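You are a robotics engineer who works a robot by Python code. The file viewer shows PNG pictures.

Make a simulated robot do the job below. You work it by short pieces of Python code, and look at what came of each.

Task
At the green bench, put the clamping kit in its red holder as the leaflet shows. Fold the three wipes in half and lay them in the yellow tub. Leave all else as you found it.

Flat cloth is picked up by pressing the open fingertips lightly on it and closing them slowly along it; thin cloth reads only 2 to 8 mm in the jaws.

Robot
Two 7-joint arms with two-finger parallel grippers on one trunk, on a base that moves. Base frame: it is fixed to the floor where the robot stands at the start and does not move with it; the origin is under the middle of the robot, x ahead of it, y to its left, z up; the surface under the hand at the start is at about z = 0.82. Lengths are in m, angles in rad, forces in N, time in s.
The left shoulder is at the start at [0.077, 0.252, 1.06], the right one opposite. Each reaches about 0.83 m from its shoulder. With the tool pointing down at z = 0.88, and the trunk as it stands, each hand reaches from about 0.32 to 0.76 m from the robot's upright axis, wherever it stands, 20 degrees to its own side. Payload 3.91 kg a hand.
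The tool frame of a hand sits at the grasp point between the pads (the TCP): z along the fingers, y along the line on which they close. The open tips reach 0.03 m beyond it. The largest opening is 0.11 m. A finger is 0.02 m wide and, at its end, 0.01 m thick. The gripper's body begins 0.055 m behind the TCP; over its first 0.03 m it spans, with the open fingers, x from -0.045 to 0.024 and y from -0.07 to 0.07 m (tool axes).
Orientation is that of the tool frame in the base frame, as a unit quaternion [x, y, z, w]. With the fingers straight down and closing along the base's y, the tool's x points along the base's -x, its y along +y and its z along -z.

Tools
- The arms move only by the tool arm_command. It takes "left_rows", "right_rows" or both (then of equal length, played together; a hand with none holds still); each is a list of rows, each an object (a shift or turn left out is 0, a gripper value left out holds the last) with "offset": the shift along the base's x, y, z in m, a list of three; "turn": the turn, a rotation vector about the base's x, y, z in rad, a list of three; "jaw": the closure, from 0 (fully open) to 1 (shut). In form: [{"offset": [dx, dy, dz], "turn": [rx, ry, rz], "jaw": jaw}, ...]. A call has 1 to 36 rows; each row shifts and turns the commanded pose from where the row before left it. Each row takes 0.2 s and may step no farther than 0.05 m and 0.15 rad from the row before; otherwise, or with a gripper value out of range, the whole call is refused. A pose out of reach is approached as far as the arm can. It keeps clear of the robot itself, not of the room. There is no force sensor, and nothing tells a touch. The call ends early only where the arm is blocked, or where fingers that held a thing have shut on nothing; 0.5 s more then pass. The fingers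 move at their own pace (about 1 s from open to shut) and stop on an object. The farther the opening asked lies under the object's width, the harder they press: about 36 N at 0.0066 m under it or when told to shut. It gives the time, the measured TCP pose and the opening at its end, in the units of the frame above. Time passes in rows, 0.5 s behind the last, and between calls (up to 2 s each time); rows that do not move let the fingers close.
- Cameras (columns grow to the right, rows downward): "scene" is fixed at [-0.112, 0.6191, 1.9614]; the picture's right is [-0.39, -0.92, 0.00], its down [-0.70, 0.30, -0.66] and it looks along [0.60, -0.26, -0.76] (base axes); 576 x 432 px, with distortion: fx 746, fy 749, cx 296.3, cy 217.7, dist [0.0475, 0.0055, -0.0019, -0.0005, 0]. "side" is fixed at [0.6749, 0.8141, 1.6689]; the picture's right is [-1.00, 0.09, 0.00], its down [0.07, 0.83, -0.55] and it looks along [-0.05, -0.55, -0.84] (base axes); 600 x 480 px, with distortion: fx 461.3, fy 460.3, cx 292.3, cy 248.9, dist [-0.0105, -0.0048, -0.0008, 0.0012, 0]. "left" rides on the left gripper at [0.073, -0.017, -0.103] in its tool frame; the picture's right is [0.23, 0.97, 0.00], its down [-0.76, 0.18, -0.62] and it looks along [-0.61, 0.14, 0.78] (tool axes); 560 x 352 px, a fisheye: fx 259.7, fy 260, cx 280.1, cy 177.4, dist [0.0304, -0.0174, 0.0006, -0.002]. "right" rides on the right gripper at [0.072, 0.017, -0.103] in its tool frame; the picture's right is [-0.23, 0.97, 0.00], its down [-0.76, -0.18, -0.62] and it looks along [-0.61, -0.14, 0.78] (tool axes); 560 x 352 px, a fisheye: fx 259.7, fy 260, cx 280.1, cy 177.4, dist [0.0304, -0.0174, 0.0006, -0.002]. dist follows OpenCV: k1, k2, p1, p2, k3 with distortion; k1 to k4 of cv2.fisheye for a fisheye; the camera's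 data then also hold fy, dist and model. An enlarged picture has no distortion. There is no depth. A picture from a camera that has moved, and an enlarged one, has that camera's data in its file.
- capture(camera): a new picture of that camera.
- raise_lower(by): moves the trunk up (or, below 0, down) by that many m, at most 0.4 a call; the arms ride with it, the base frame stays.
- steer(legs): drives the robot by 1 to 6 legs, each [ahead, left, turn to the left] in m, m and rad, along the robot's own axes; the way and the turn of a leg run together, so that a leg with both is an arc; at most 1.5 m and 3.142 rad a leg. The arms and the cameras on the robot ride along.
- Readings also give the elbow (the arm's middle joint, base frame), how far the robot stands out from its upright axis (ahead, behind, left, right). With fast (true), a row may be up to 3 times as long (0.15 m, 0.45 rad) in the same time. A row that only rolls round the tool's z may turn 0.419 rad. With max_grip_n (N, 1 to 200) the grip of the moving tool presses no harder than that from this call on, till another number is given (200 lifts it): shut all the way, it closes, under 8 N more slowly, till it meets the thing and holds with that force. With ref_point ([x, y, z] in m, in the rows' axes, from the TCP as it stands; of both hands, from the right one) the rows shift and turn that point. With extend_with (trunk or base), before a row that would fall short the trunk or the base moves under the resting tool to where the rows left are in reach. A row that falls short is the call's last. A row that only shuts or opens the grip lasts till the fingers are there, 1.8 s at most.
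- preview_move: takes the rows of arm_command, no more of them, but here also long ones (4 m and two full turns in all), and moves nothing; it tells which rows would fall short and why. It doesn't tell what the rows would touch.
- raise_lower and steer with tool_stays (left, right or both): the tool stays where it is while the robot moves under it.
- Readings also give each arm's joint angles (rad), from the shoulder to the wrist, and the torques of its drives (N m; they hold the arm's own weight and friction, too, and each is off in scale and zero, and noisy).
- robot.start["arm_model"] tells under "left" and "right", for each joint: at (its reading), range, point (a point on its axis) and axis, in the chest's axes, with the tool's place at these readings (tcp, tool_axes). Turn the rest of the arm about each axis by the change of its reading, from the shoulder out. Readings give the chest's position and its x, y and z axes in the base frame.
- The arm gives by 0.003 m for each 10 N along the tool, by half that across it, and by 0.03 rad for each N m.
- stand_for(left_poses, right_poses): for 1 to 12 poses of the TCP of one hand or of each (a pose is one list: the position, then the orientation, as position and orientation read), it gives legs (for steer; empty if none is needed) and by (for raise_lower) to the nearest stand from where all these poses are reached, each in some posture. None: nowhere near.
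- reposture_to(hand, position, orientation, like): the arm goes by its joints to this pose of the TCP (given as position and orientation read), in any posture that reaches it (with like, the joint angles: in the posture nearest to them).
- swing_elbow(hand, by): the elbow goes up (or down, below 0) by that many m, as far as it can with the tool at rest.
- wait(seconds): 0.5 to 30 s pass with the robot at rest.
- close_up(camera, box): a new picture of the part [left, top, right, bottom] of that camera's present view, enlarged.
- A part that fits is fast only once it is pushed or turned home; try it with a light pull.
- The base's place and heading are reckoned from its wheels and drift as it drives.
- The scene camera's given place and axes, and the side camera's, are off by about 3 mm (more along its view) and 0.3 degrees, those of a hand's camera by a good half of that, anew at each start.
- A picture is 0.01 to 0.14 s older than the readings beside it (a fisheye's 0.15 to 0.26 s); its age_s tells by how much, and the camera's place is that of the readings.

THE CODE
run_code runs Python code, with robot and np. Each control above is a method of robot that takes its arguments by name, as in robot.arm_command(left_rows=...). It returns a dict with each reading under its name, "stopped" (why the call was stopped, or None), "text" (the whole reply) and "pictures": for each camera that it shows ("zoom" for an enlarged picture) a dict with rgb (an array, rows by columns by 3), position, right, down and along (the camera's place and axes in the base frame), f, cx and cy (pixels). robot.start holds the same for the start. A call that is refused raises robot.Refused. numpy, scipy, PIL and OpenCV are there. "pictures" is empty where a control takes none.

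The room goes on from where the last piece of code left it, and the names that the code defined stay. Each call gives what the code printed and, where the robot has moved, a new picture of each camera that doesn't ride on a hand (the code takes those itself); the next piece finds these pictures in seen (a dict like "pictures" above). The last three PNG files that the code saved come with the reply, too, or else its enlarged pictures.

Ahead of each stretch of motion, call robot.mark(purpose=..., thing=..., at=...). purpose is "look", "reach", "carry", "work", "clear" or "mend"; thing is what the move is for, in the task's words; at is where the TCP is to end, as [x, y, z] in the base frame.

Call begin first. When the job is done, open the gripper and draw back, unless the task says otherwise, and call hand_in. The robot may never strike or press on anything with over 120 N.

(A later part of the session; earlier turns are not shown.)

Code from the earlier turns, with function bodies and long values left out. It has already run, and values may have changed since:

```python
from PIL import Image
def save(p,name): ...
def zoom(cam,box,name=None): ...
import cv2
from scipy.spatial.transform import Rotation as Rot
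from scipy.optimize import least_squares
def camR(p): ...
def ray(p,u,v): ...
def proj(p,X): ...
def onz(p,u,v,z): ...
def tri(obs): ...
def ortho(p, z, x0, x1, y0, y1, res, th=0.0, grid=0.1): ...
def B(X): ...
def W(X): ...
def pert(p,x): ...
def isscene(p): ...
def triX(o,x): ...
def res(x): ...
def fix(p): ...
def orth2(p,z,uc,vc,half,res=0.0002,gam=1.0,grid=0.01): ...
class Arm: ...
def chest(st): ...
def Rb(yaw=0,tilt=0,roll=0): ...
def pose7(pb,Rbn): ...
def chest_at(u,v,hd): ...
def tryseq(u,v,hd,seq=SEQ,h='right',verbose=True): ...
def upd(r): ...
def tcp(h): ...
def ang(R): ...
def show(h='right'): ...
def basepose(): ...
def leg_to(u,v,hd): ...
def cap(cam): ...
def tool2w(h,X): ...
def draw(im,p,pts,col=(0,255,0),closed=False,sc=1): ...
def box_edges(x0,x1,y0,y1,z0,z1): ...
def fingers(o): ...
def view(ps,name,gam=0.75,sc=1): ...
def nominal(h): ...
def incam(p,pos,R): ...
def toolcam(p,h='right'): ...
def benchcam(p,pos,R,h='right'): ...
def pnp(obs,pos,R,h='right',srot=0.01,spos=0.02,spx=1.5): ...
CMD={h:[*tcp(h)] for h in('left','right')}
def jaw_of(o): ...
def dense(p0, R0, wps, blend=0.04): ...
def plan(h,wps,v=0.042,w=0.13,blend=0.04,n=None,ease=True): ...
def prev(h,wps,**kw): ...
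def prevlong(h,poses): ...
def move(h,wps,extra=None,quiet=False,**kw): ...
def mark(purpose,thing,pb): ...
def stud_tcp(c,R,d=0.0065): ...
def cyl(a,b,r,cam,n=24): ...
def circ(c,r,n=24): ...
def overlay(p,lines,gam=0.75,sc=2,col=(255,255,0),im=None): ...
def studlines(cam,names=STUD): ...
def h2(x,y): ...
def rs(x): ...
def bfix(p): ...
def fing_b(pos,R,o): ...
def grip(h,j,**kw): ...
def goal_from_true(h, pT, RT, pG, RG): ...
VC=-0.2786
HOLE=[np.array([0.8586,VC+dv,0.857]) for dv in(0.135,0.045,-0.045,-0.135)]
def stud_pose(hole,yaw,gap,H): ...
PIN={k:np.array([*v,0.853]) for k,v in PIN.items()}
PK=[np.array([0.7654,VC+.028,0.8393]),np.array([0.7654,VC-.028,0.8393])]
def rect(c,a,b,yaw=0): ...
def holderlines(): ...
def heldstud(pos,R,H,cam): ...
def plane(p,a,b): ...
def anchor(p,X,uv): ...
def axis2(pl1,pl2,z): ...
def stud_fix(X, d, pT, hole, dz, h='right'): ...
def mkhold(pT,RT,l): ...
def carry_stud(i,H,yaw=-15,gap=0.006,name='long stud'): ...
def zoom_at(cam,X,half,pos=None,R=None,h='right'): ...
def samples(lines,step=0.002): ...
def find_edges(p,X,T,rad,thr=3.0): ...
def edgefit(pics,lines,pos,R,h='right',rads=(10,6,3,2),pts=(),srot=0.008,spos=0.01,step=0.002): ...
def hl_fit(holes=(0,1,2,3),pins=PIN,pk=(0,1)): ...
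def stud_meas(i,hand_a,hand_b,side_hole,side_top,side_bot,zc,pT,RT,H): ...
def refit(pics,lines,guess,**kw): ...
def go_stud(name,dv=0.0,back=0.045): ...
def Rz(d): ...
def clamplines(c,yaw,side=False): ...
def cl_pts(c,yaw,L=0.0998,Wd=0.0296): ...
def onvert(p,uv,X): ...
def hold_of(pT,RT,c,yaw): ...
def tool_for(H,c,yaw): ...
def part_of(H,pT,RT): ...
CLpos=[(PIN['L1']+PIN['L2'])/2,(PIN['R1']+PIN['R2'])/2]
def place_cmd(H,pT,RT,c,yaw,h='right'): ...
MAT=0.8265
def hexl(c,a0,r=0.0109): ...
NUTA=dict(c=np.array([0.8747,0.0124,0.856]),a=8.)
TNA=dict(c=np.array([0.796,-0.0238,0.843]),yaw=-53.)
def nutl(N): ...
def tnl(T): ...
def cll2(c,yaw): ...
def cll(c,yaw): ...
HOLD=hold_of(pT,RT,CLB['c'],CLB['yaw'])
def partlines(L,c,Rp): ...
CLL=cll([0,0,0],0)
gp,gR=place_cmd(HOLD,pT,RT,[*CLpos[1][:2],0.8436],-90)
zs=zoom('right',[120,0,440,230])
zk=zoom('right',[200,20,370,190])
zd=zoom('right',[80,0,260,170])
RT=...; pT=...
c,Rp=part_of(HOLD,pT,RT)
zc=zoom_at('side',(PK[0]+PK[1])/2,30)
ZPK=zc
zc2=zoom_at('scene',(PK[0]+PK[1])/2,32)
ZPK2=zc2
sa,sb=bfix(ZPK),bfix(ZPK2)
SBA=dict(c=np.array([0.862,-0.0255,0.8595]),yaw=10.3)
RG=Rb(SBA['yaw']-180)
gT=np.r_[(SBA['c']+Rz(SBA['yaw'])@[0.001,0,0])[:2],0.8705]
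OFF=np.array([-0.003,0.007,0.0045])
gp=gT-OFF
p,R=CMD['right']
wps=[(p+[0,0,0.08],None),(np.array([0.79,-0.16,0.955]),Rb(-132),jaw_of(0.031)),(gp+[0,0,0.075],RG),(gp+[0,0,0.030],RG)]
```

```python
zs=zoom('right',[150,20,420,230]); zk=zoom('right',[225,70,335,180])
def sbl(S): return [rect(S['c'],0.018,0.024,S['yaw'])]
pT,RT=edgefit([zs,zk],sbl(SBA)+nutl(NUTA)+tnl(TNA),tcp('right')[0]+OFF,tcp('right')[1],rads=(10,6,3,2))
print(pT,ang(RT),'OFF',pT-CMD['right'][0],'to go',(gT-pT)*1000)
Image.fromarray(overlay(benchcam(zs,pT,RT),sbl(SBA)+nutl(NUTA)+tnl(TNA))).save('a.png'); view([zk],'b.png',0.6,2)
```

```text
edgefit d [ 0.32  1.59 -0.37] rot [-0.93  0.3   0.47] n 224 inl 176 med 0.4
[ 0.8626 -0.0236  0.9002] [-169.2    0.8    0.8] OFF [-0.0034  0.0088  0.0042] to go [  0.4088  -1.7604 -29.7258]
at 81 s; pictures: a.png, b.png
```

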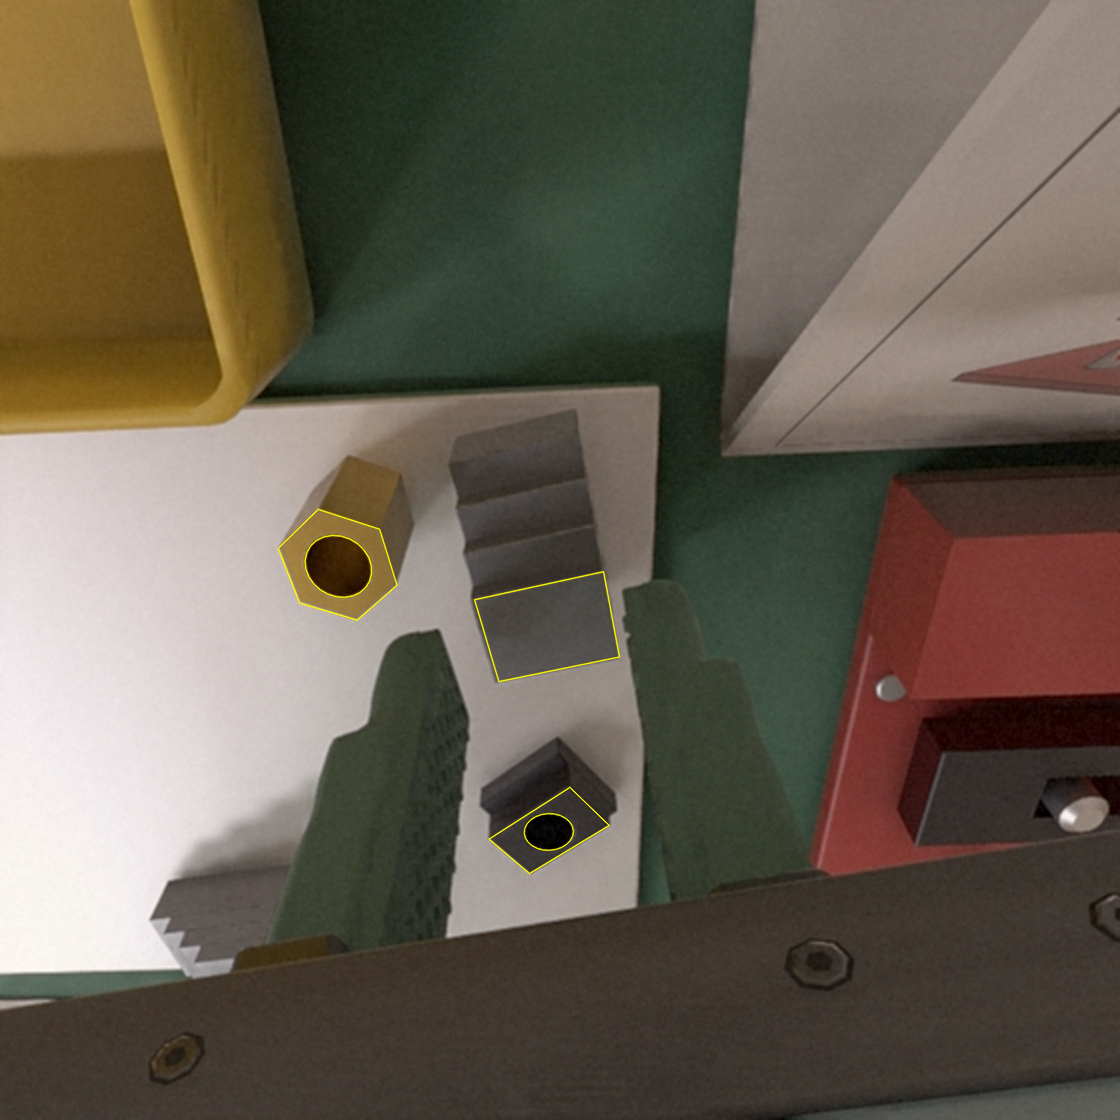

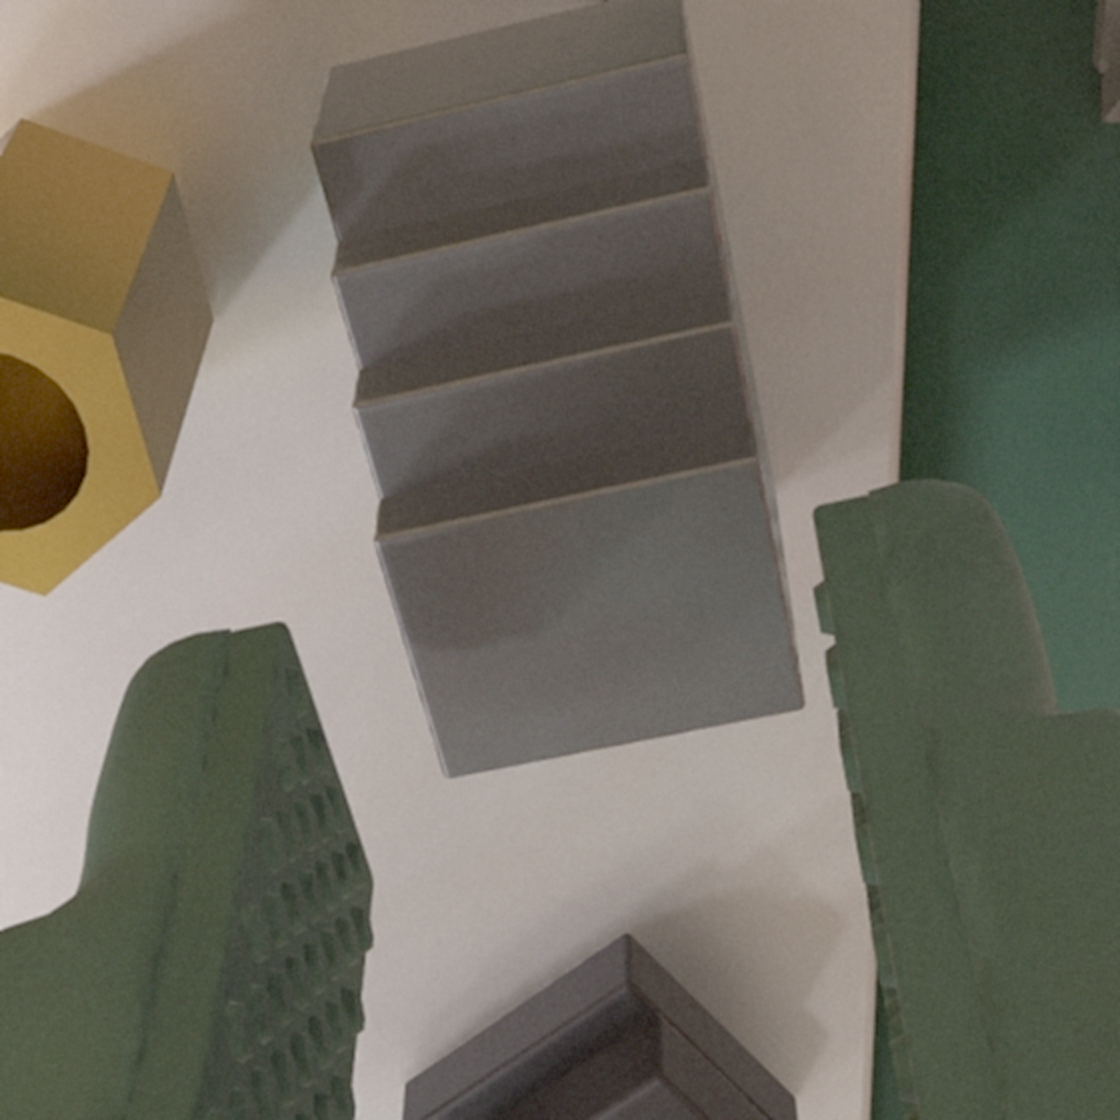

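```python
PK=[np.array([0.7656,-0.2508,0.8387]),np.array([0.7655,-0.3067,0.8387])]
def holderlines():
    L=[circ(h,0.0067) for h in HOLE]+[circ(p,0.003) for p in PIN.values()]+[circ(p-[0,0,.002],0.005) for p in PIN.values()]
    return L+[rect(p,0.0399,0.0267) for p in PK]+[rect([0.8586,VC,0.857],0.034,0.36)]
def hl_fit(holes=(0,1,2,3),pins=PIN,pk=(0,1)):
    return [circ(HOLE[i],0.0067) for i in holes]+[circ(PIN[k],0.003) for k in pins]+[rect(PK[i],0.0399,0.0267) for i in pk]+[rect([0.8586,VC,0.857],0.034,0.36)]
bc=benchcam(zs,pT,RT); bk=benchcam(zk,pT,RT); Ri=Rz(SBA['yaw']).T
for p_,q,z in[(bc,(457,437),MAT),(bc,(576,410),MAT),(bk,(331,68),MAT),(bk,(377,539),.8595),(bk,(756,457),.8595),(bk,(447,777),.8595),(bk,(803,707),.8595)]: print(Ri@(onz(p_,*h2(*q),z)-SBA['c'])*1000)
for q in[(313,146),(333,273),(355,406)]:
    o,d=ray(bk,*h2(*q)); o=Ri@(o-SBA['c']); d=Ri@d; print('step',(o+d*(0.012-o[1])/d[1])*1000)
gp=CMD['right'][0]+(gT-pT)+[0,0.0004,0]; gR=Rz(-0.4)@CMD['right'][1]
move('right',[(np.r_[gp[:2],CMD['right'][0][2]-0.008],gR),(gp,gR)],v=0.012,blend=0.003); grip('right',1.0)
```

```text
[ 28.227   11.5692 -33.    ]
[ 27.8812 -12.5338 -33.    ]
[ 28.2188  11.8979 -33.    ]
[ 8.8918 12.5508  0.    ]
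[  8.8689 -11.8708   0.    ]
[-9.2261 12.6232  0.    ]
[ -9.4215 -11.8719   0.    ]
step [ 28.5716  12.     -15.9111]
step [22.7094 12.     -9.3785]
step [16.5105 12.     -3.0511]
right t=82.8 tcp [ 0.8659 -0.033   0.8665] yaw/tilt/roll [-170.2    0.3   -0.1] open 0.0304 elbow [ 0.63 -0.24  1.06] q [ 2.14  0.97 -1.59  1.46 -1.56  1.56  0.64]
   vs cmd mm [-0.5  0.7  0.2] deg [ 0.04  0.34 -0.15]
right t=83.3 tcp [ 0.8658 -0.0328  0.8665] yaw/tilt/roll [-170.2    0.3   -0.1] open 0.0249 elbow [ 0.63 -0.24  1.06] q [ 2.14  0.98 -1.59  1.46 -1.56  1.56  0.64]
at 83 s; pictures: scene, side
```

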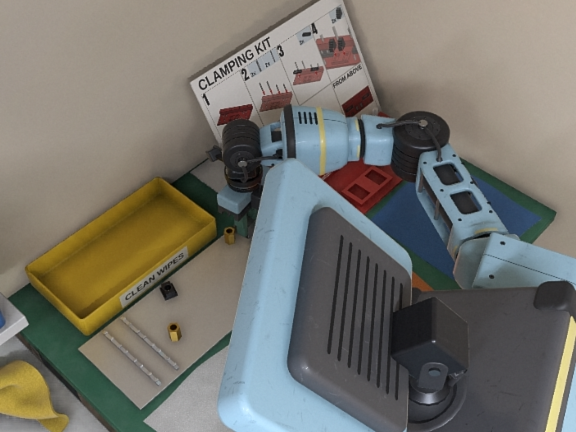

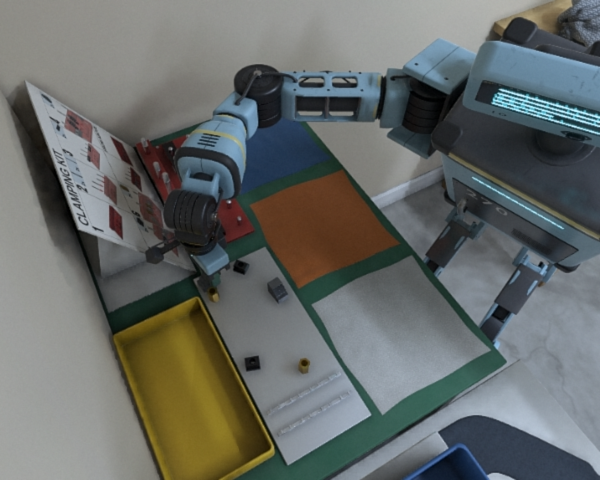

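```python
zs=zoom('right',[150,20,420,230]); zk=zoom('right',[225,70,345,200])
pT,RT=edgefit([zs,zk],sbl(SBA)+nutl(NUTA)+tnl(TNA),gT,RG,rads=(10,6,3,2),srot=0.005)
print(pT,ang(RT))
Image.fromarray(overlay(benchcam(zs,pT,RT),sbl(SBA)+nutl(NUTA)+tnl(TNA),sc=1)).save('a.png'); view([zk],'b.png',0.6,2)
```

```text
edgefit d [ 0.32 -0.11  0.45] rot [0.48 0.68 0.27] n 189 inl 150 med 0.33
[ 0.8633 -0.0254  0.8709] [-169.4    0.6   -0.6]
at 83 s; pictures: a.png, b.png
```

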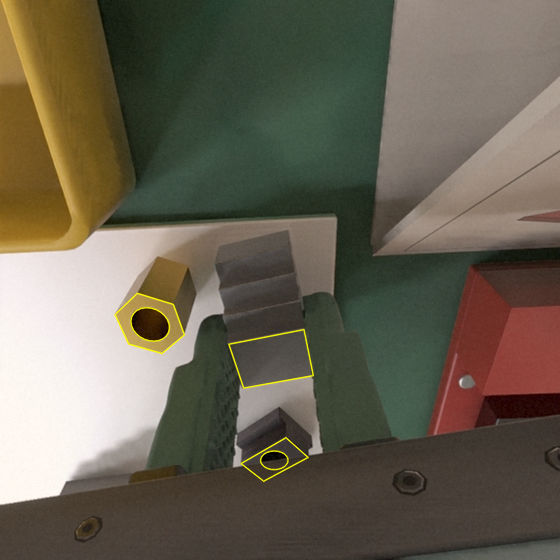

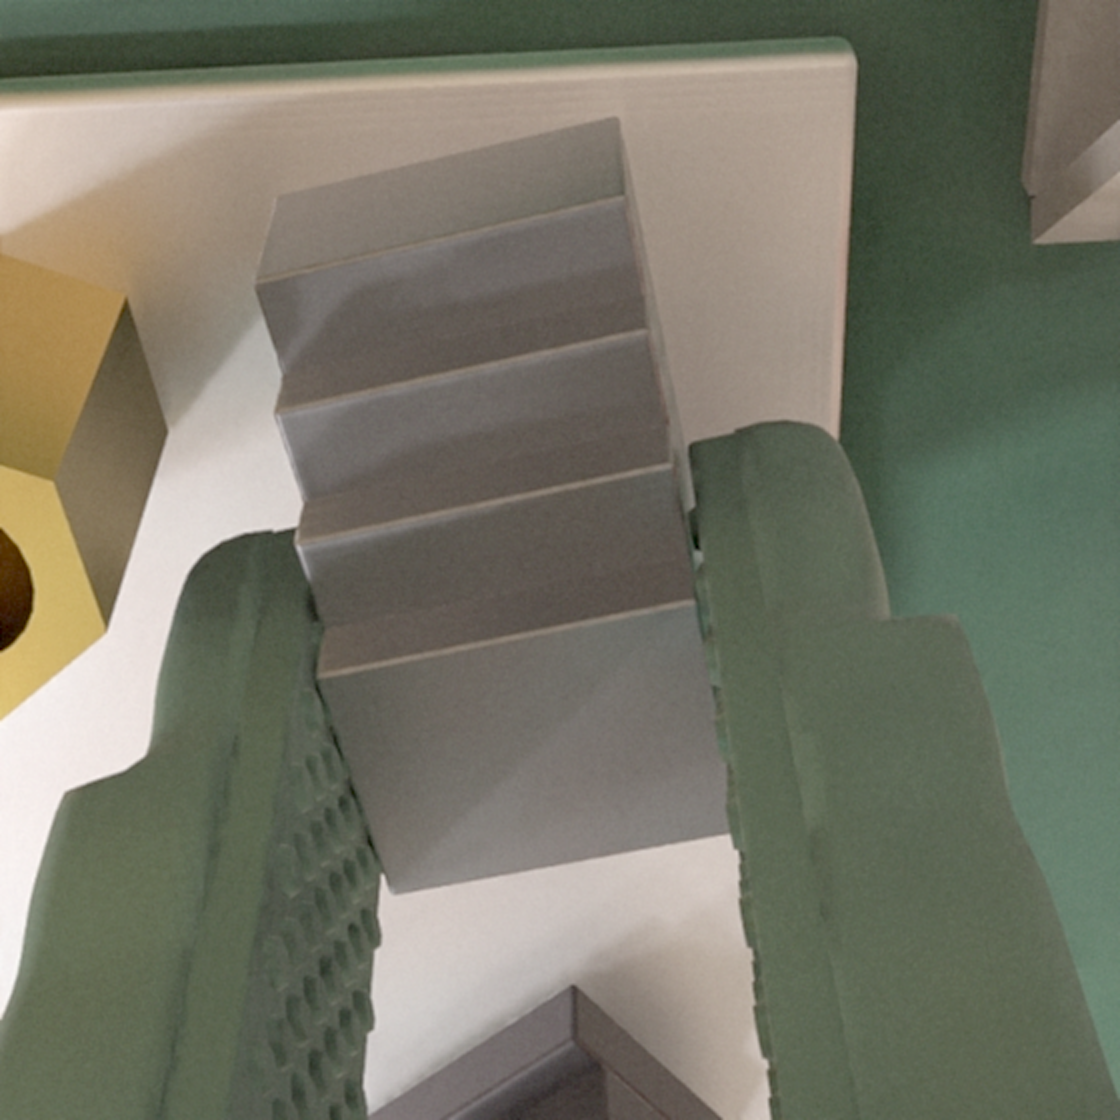

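```python
ZB=zoom_at('side',[0.76,0.068,0.845],20); view([ZB],'a.png',0.7,2)
ptsA=[((278,197),0,1),((618,117),0,-1),((257,283),1,1),((626,194),1,-1),((276,411),2,1),((648,329),2,-1),((296,545),3,1),((672,465),3,-1),((318,678),4,1),((695,600),4,-1),((393,894),5,1)]
def blk_pt(k,s,L,Lt,H,sh):
    # origin: centre of the base; +x towards the steps
    if k==0: x,z=L/2,0
    elif k==5: x,z=-L/2,H
    else: x,z=L/2-(k-1)*(L-Lt)/3,H-(4-k)*sh
    return np.array([x,s*0.0125,z])
R0h=RT.T@Rz(SBA['yaw']); R0h=RG.T@Rz(SBA['yaw']); p0h=RT.T@(np.r_[(SBA['c']+Rz(SBA['yaw'])@[0.01,0,0])[:2],MAT]-pT)
tk=toolcam(zk)
def f(x):
    R=Rot.from_rotvec(x[3:6]).as_matrix()@R0h
    r=[(proj(tk,p0h+x[:3]+R@blk_pt(k,s,*x[6:]))[0]-h2(*q))/0.7 for q,k,s in ptsA]
    return np.r_[np.concatenate(r),x[3:6]/0.005]
s=least_squares(f,[0,0,0,0,0,0,0.038,0.018,0.034,0.006],x_scale=.001); print(p0h+s.x[:3],np.degrees(s.x[3:6]),s.x[6:]*1000,np.round(s.fun,1))
```

```text
[ 0.0078 -0.0001  0.0478] [-0.3698  0.0452 -0.0539] [37.7451 18.2524 34.918   6.3306] [ 0.3  0.3 -0.8 -0.2 -0.7 -1.  -0.8  1.3  0.2  0.6  0.3 -0.1  0.6 -0.8  0.2 -0.8 -0.2 -0.2  1.1  0.7 -0.5  0.2 -1.3  0.2 -0.2]
at 83 s; pictures: a.png
```

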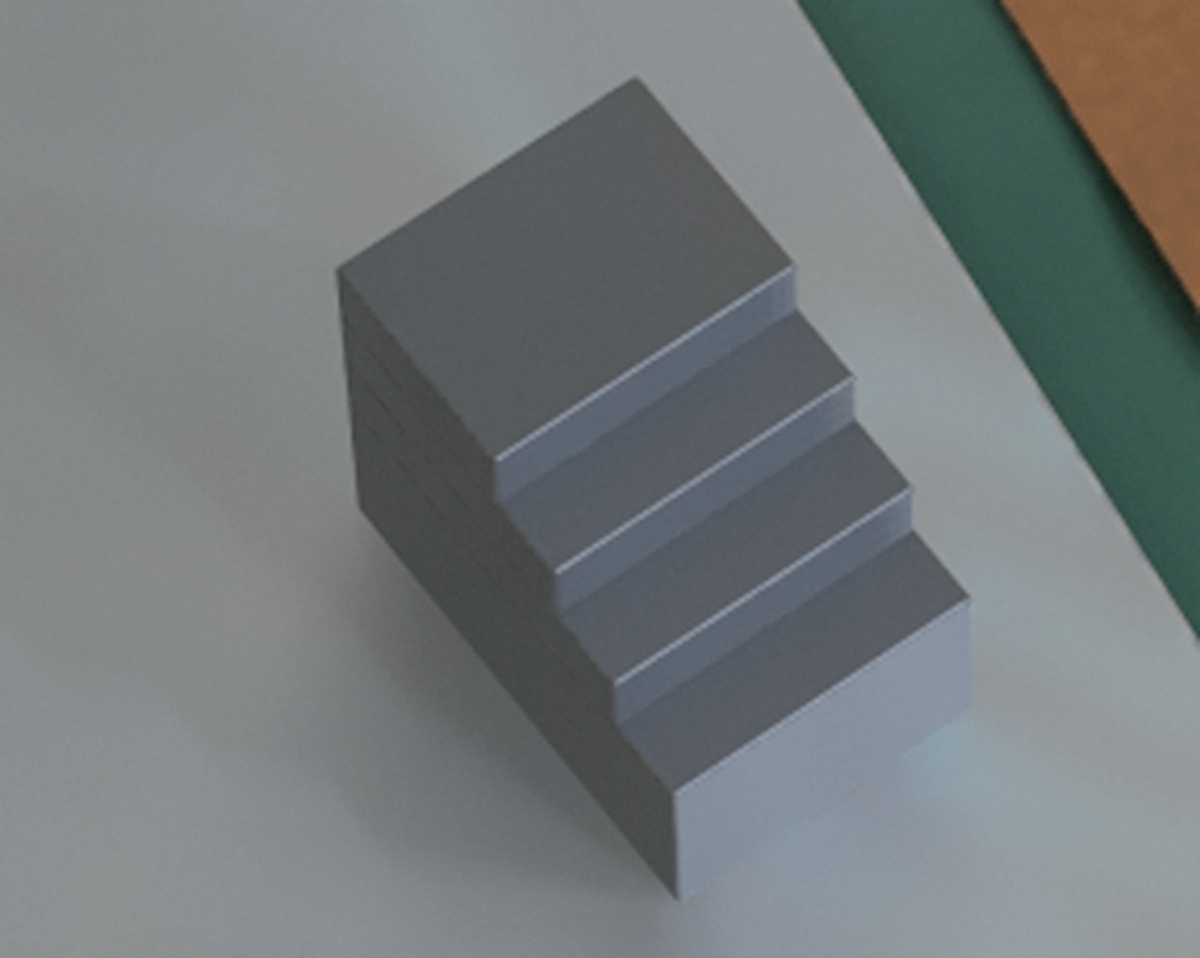

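```python
sbz=bfix(ZB)
ptsB=[((336,269),5,-1),((637,76),5,1),((495,460),4,-1),((795,264),4,1),((555,573),3,-1),((854,377),3,1),((615,684),2,-1),((912,489),2,1),((675,793),1,-1),((970,598),1,1),((679,899),0,-1),((972,710),0,1)]
def f(x):
    R=Rot.from_rotvec(x[3:6]).as_matrix()@R0h
    r=[(proj(tk,p0h+x[:3]+R@blk_pt(k,s,*x[6:10]))[0]-h2(*q))/0.7 for q,k,s in ptsA]
    r+=[(proj(sbz,np.array([x[10],x[11],0.826])+Rz(x[12])@blk_pt(k,s,*x[6:10]))[0]-h2(*q))/1.0 for q,k,s in ptsB]
    r+=[(proj(sbz,np.array([x[10],x[11],0.826])+Rz(x[12])@np.array([-x[6]/2,-0.0125,0]))[0]-h2(357,507))]
    return np.r_[np.concatenate(r),x[3:6]/0.005]
s=least_squares(f,[0,0,0,0,0,0,0.038,0.018,0.034,0.006,0.757,0.068,97.5],x_scale=[.001]*12+[1]); print(p0h+s.x[:3],np.degrees(s.x[3:6]),s.x[6:10]*1000,s.x[10:],np.round(s.fun,1))
BD=s.x[6:10].copy(); SBB0=np.array([s.x[10],s.x[11],0.826]); SBByaw=s.x[12]
HOLD=dict(p=p0h+s.x[:3],R=Rot.from_rotvec(s.x[3:6]).as_matrix()@R0h)
BLK=[np.array([blk_pt(k,1,*BD),blk_pt(k,-1,*BD)]) for k in range(6)]+[np.array([blk_pt(a,sg,*BD),blk_pt(b,sg,*BD)]) for a,b in((0,1),(4,5)) for sg in(1,-1)]
pG,RG=tool_for(HOLD,PK[0]+[0,0,0.004],180); print(pG,ang(RG))
OFF=np.array([-0.002,0.0083,0.0045]); gp=pG-OFF; p=CMD['right'][0]
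wps=[(p+[0,0,0.07],None),(np.array([0.775,-0.10,0.95]),Rb(-90)),(gp+[0,0,0.035],RG),(gp,RG)]
prev('right',wps,blend=[0.035,0.1,0.025],w=0.145)
```

```text
[0.008  0.     0.0468] [-0.5147  0.1093 -0.0859] [37.8316 18.1847 33.9597  6.0792] [ 0.757   0.0686 97.7203] [-0.5  0.9  0.1 -0.  -1.8 -0.5 -0.3  1.4 -0.5  1.   0.8  0.2  0.3 -0.8  0.7 -0.7 -0.1 -0.8  1.5  0.2 -0.5 -0.9 -0.4 -0.5  0.3 -1.1 -0.9  0.   0.9
 -0.7 -0.8  0.1  0.8 -1.  -0.9  0.8  1.2 -1.  -1.1  2.3  1.3  0.3 -0.6  2.1  0.7 -2.  -0.6  0.4 -1.8  0.4 -0.3]
[ 0.7735 -0.2504  0.8895] [-0.1  0.1 -0.5]
25 rows: every row is in reach
at 83 s; pictures: scene, side
```

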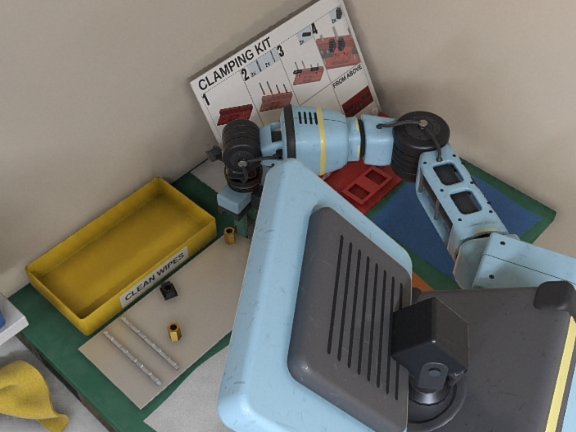

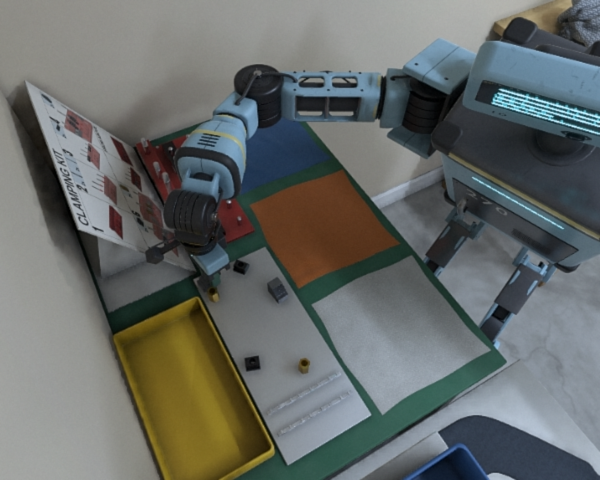

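```python
mark('carry','step block',gp-[0,0,0.013]); move('right',wps,blend=[0.035,0.1,0.025],w=0.145)
```

```text
right t=88.7 tcp [ 0.7758 -0.2585  0.8843] yaw/tilt/roll [-0.6  0.4 -0.7] open 0.0249 elbow [ 0.49 -0.37  1.06] q [ 2.02  1.57 -1.41  1.7  -1.58  1.61 -2.67]
   vs cmd mm [ 0.2  0.3 -0.7] deg [-0.17 -0.33 -0.48]
at 89 s; pictures: scene, side
```

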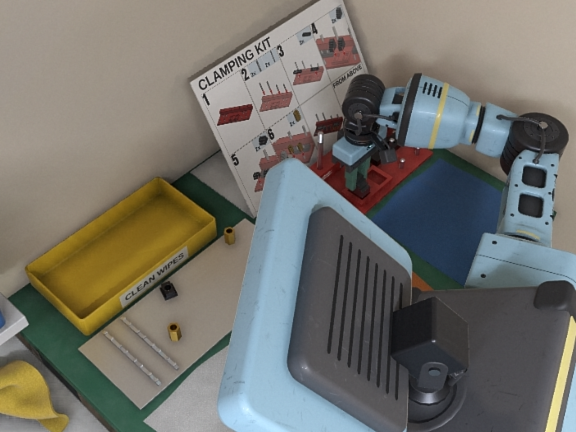

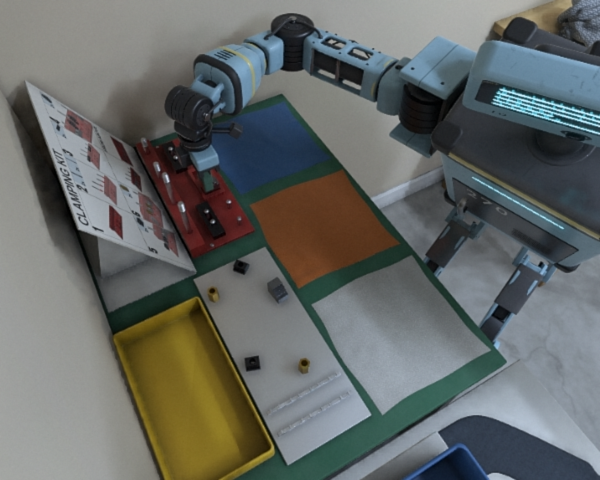

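```python
zs=zoom('right',[110,0,440,230]); zk=zoom('right',[225,70,345,200]); zd=zoom('right',[140,40,290,190]); ze=zoom('right',[300,30,450,180])
pT,RT=edgefit([zs,zk,zd,ze],hl_fit(holes=(),pins=['T1','T2','L2','L1','N1','R1']),tcp('right')[0]+OFF,tcp('right')[1],rads=(12,8,5,3,2))
c,Rp=part_of(HOLD,pT,RT); print('block-target mm',(c-PK[0])*1000,Rot.from_matrix(Rp).as_euler('ZYX',degrees=True),'OFF',pT-CMD['right'][0])
Image.fromarray(overlay(benchcam(zs,pT,RT),holderlines()[4:-1]+partlines(BLK,c,Rp))).save('a.png')
Image.fromarray(overlay(benchcam(zk,pT,RT),holderlines()[4:-1]+partlines(BLK,c,Rp))).save('b.png')
zc=zoom_at('side',PK[0]+[0,0,0.01],28); Image.fromarray(overlay(bfix(zc),holderlines()+partlines(BLK+[rect([0,0,0],BD[0],0.025)],c,Rp))).save('c.png')
```

```text
edgefit d [2.71 1.7  4.67] rot [-0.91  4.08  0.13] n 635 inl 352 med 0.82
block-target mm [-0.1132  1.1375  8.6282] [179.628   -3.7403   1.0994] OFF [0.0009 0.0103 0.0085]
at 89 s; pictures: a.png, b.png, c.png
```

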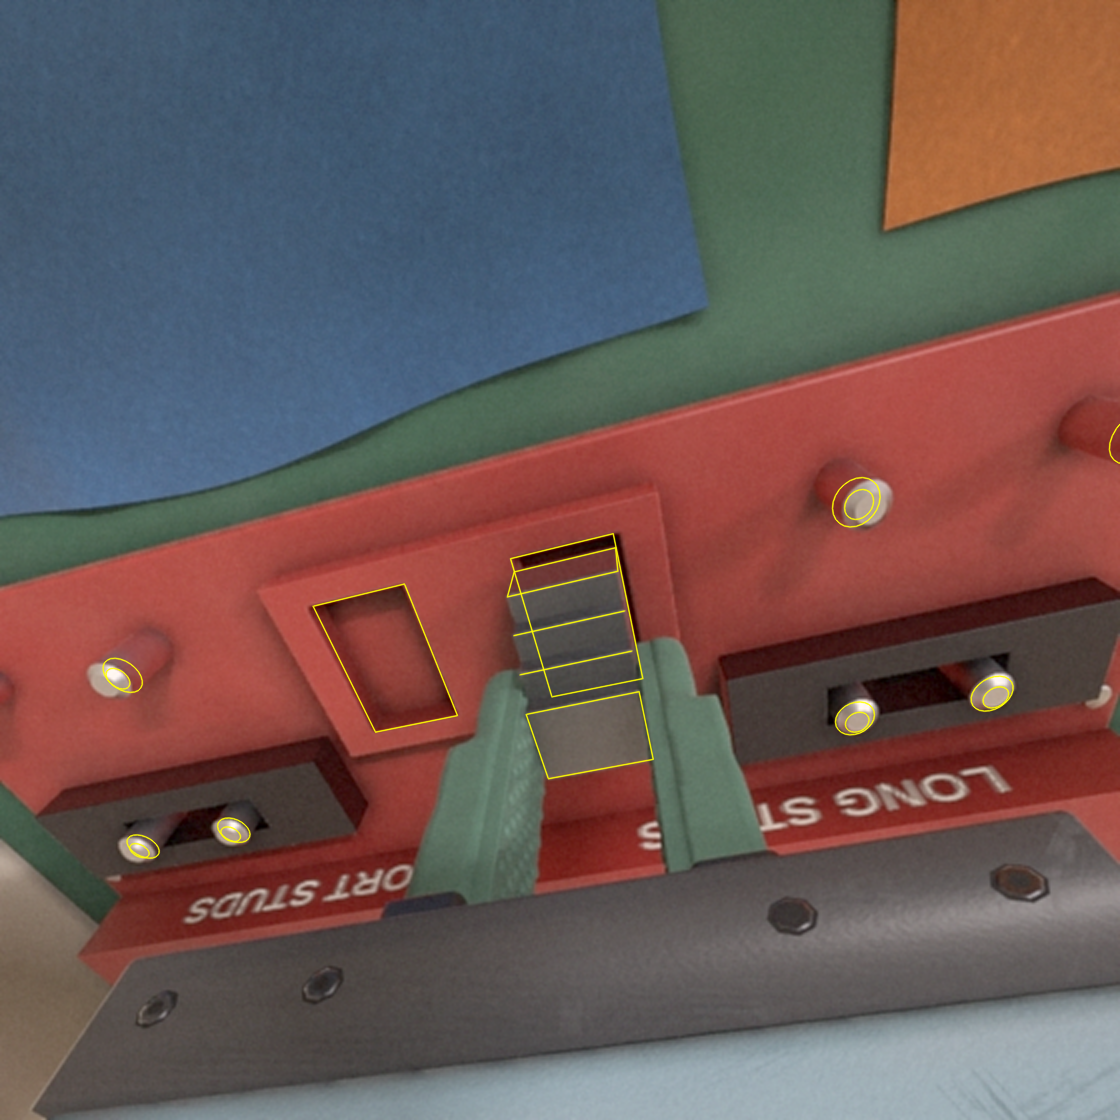

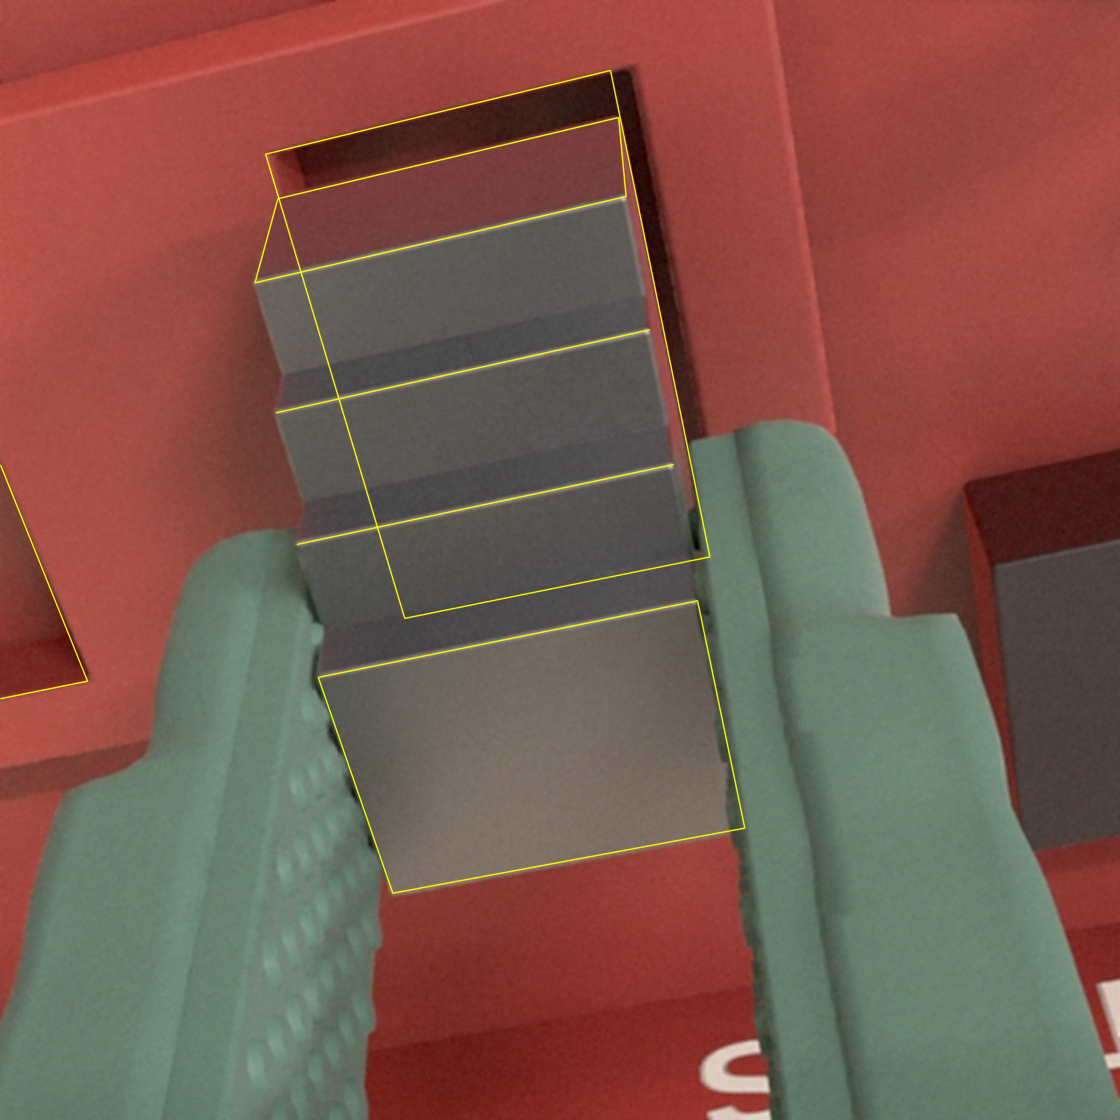

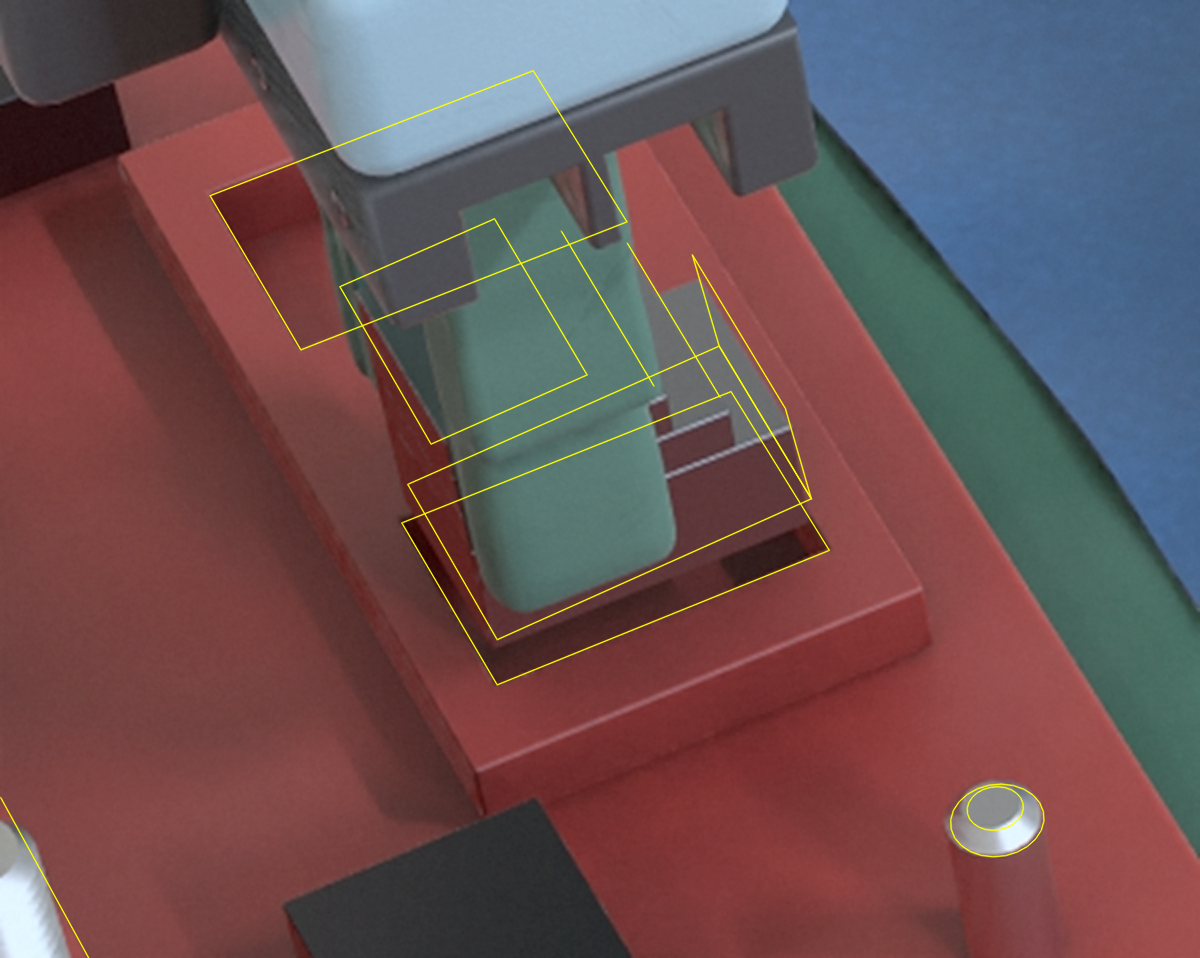

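```python
def pkc(i,su,sv): return PK[i]+[su*0.01995,sv*0.01335,0]
obs=[(zk,h2(266,154),pkc(0,-1,-1)),(zk,h2(633,67),pkc(0,-1,1)),(zk,h2(88,681),pkc(1,1,1)),(zs,h2(868,508),PIN['T2']),(zs,h2(104,680),PIN['N1']),(zs,h2(856,719),PIN['L2']),(zs,h2(996,696),PIN['L1']),(zs,h2(311,606),pkc(1,-1,-1)),(zs,h2(403,583),pkc(1,-1,1))]
pT,RT=pnp(obs,tcp('right')[0]+OFF,tcp('right')[1],srot=0.006)
c,Rp=part_of(HOLD,pT,RT); print('block-target mm',(c-PK[0])*1000,Rot.from_matrix(Rp).as_euler('ZYX',degrees=True))
L=hl_fit(holes=(),pins=['T1','T2','L2','L1','N1','R1','R2'],pk=(1,))+[np.array([pkc(0,-1,-1),pkc(0,-1,1),pkc(0,0,1)])]
pT,RT=edgefit([zs,zk,zd,ze],L,pT,RT,rads=(2.5,2,1.5))
c,Rp=part_of(HOLD,pT,RT); print('block-target mm',(c-PK[0])*1000,Rot.from_matrix(Rp).as_euler('ZYX',degrees=True),'OFF',pT-CMD['right'][0])
Image.fromarray(overlay(benchcam(zk,pT,RT),holderlines()[4:-1]+partlines(BLK,c,Rp))).save('b.png')
Image.fromarray(overlay(bfix(zc),holderlines()+partlines(BLK+[rect([0,0,0],BD[0],0.025)],c,Rp))).save('c.png')
```

```text
pnp d [-0.0252 -0.3545  2.5415] rot deg [0.0578 0.1149 0.5776] res [ 2.5 -0.4 -3.2  0.5  0.2 -1.4  1.3  0.   0.8  2.4  2.   0.9  0.3 -0.1 -2.1  0.3 -0.5  0.4]
block-target mm [ 0.3764 -0.1914  5.8424] [-179.8985    0.2182    0.1065]
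edgefit d [-0.21 -0.41 -0.18] rot [ 0.22 -0.34  0.09] n 651 inl 490 med 0.36
block-target mm [ 0.4385 -0.4348  5.6184] [-179.8075    0.5565   -0.1161] OFF [-0.002   0.0078  0.0062]
at 89 s; pictures: b.png, c.png
```

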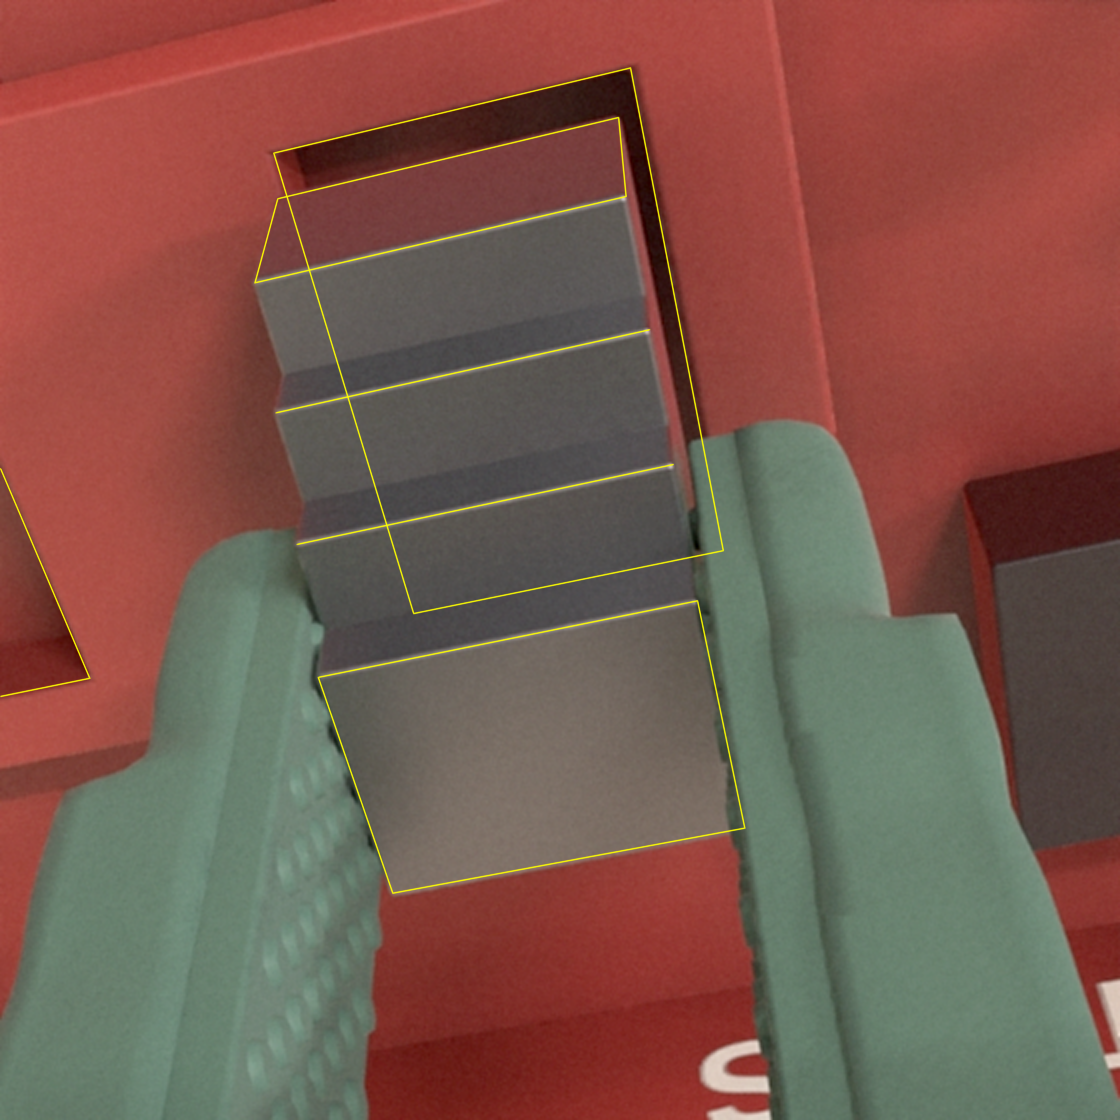

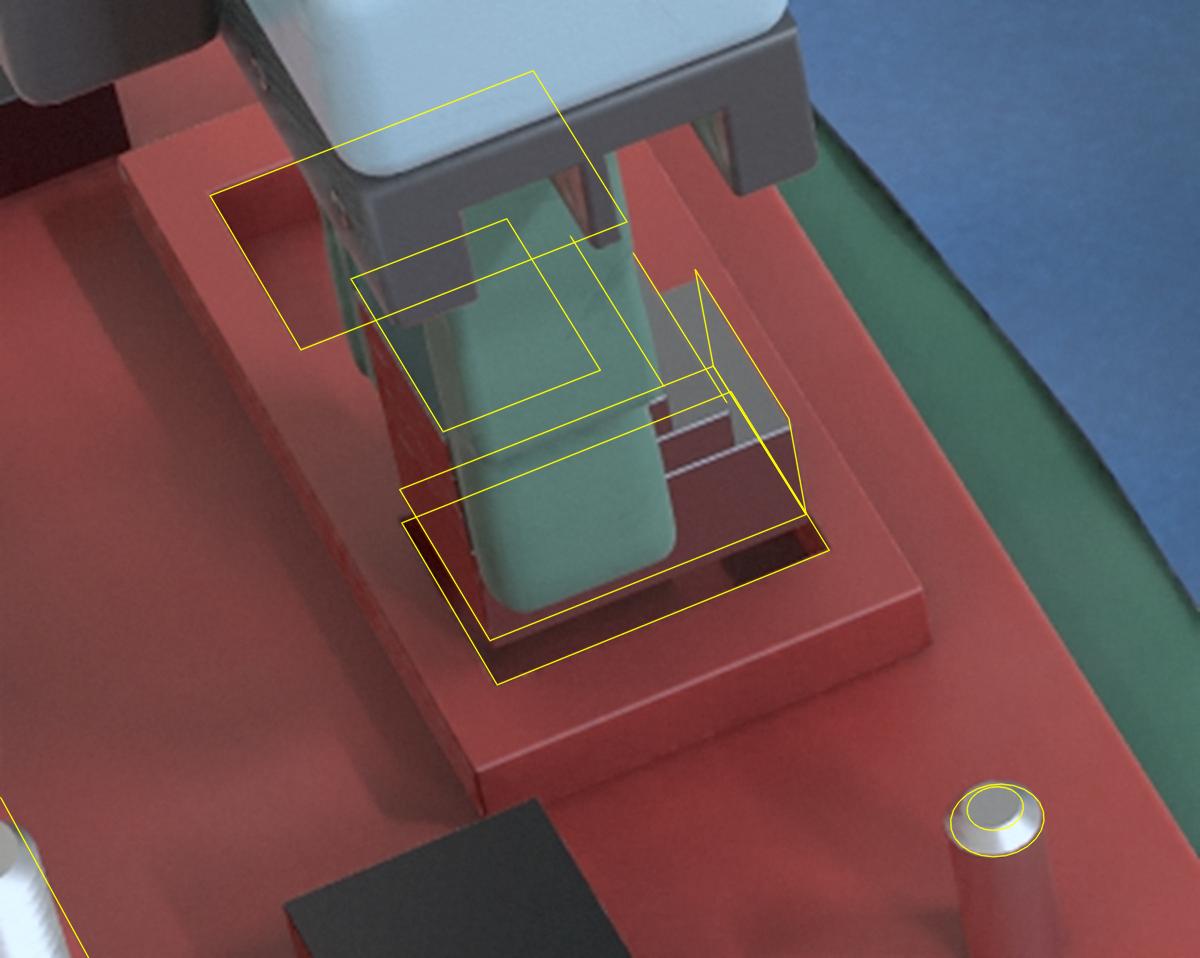

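```python
bk=benchcam(zk,pT,RT); bs=bfix(zc)
Xp,e1=tri([(bk,*h2(634,66)),(bs,*h2(829,549))]); Xb,e2=tri([(bk,*h2(619,117)),(bs,*h2(808.5,524))])
print('pocket corner',(Xp-pkc(0,-1,1))*1000,e1,'block corner - pocket corner',(Xb-Xp)*1000,e2)
# consistency between a wide and a narrow enlargement
def warp_to(pa,pb):
    H_,W_=pb['rgb'].shape[:2]; uu,vv=np.meshgrid(np.arange(W_),np.arange(H_))
    return cv2.remap(pa['rgb'],((uu-pb['cx'])/pb['f']*pa['f']+pa['cx']).astype(np.float32),((vv-pb['cy'])/pb['f']*pa['f']+pa['cy']).astype(np.float32),cv2.INTER_CUBIC)
for pb in (zk,zd,ze):
    wa=cv2.cvtColor(warp_to(zs,pb),cv2.COLOR_RGB2GRAY).astype(np.float32); wb=cv2.GaussianBlur(cv2.cvtColor(pb['rgb'],cv2.COLOR_RGB2GRAY).astype(np.float32),(0,0),1.5)
    M=np.eye(2,3,dtype=np.float32); mask=(wa>0).astype(np.uint8); mask=cv2.erode(mask,np.ones((15,15)))
    cc,M=cv2.findTransformECC(wb,wa,M,cv2.MOTION_AFFINE,(3,200,1e-6),mask,1); print(pb['f'],zs['f'],cc,M.ravel())
view([zd,ze],'a.png')
```

```text
pocket corner [-0.06    0.2595  0.3106] [0.08, 0.08] block corner - pocket corner [ 1.6897 -1.4333  3.8338] [0.28, 0.28]
1048.4 312.2 0.9819312981257603 [ 1.0014  0.0001 -0.7225 -0.0003  1.0002 -0.5507]
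797.2 312.2 0.9846607745705521 [ 0.9996 -0.0009  0.1533  0.      0.9991 -0.2646]
707.3 312.2 0.9893647422835841 [ 1.0002 -0.0004 -0.0513 -0.0005  1.0004 -0.638 ]
at 89 s; pictures: a.png
```

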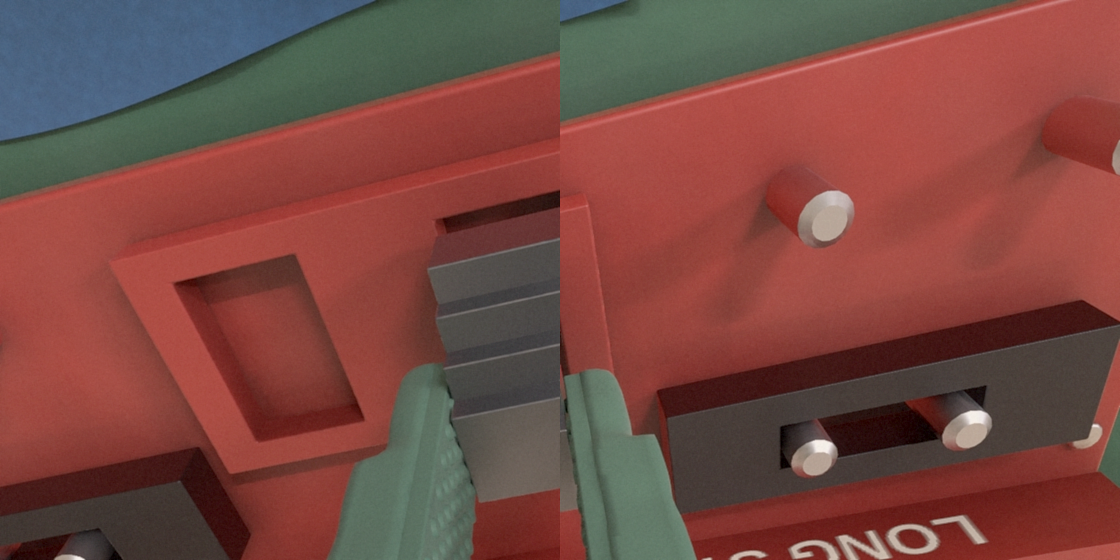

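```python
p0=CMD['right'][0]+[-0.0006,0.0004,0]; gR=Rz(-0.15)@CMD['right'][1]
move('right',[(p0+[0,0,-0.0015],gR),(p0+[0,0,-0.006],gR)],v=0.004,blend=0.0005)
```

```text
right t=89.7 tcp [ 0.7753 -0.258   0.8802] yaw/tilt/roll [-0.6  0.5 -0.6] open 0.0249 elbow [ 0.49 -0.37  1.06] q [ 2.01  1.57 -1.42  1.7  -1.58  1.6  -2.67]
   vs cmd mm [0.4 0.3 1.2] deg [-0.05 -0.36 -0.33]
at 90 s; pictures: scene, side
```

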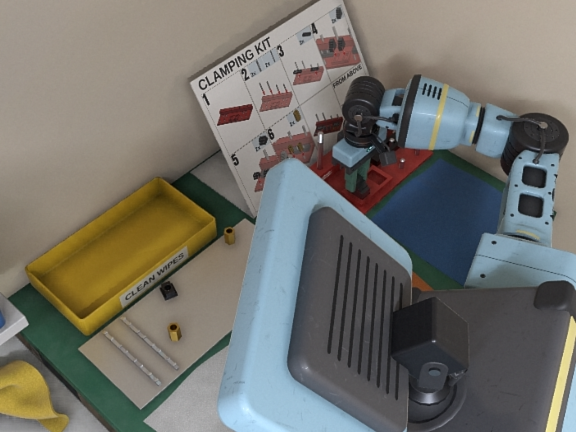

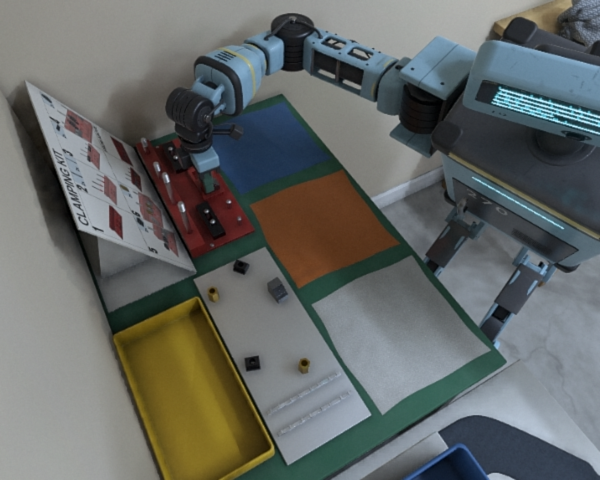

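```python
zk=zoom('right',[225,70,345,200]); zc=zoom_at('side',PK[0]+[0,0,0.01],28)
Image.fromarray(np.hstack([overlay(toolcam(zk),partlines(BLK,HOLD['p'],HOLD['R']),sc=1)[:479],overlay(zc,[],sc=1)[:479]])).save('a.png')
```

```text
at 90 s; pictures: a.png
```

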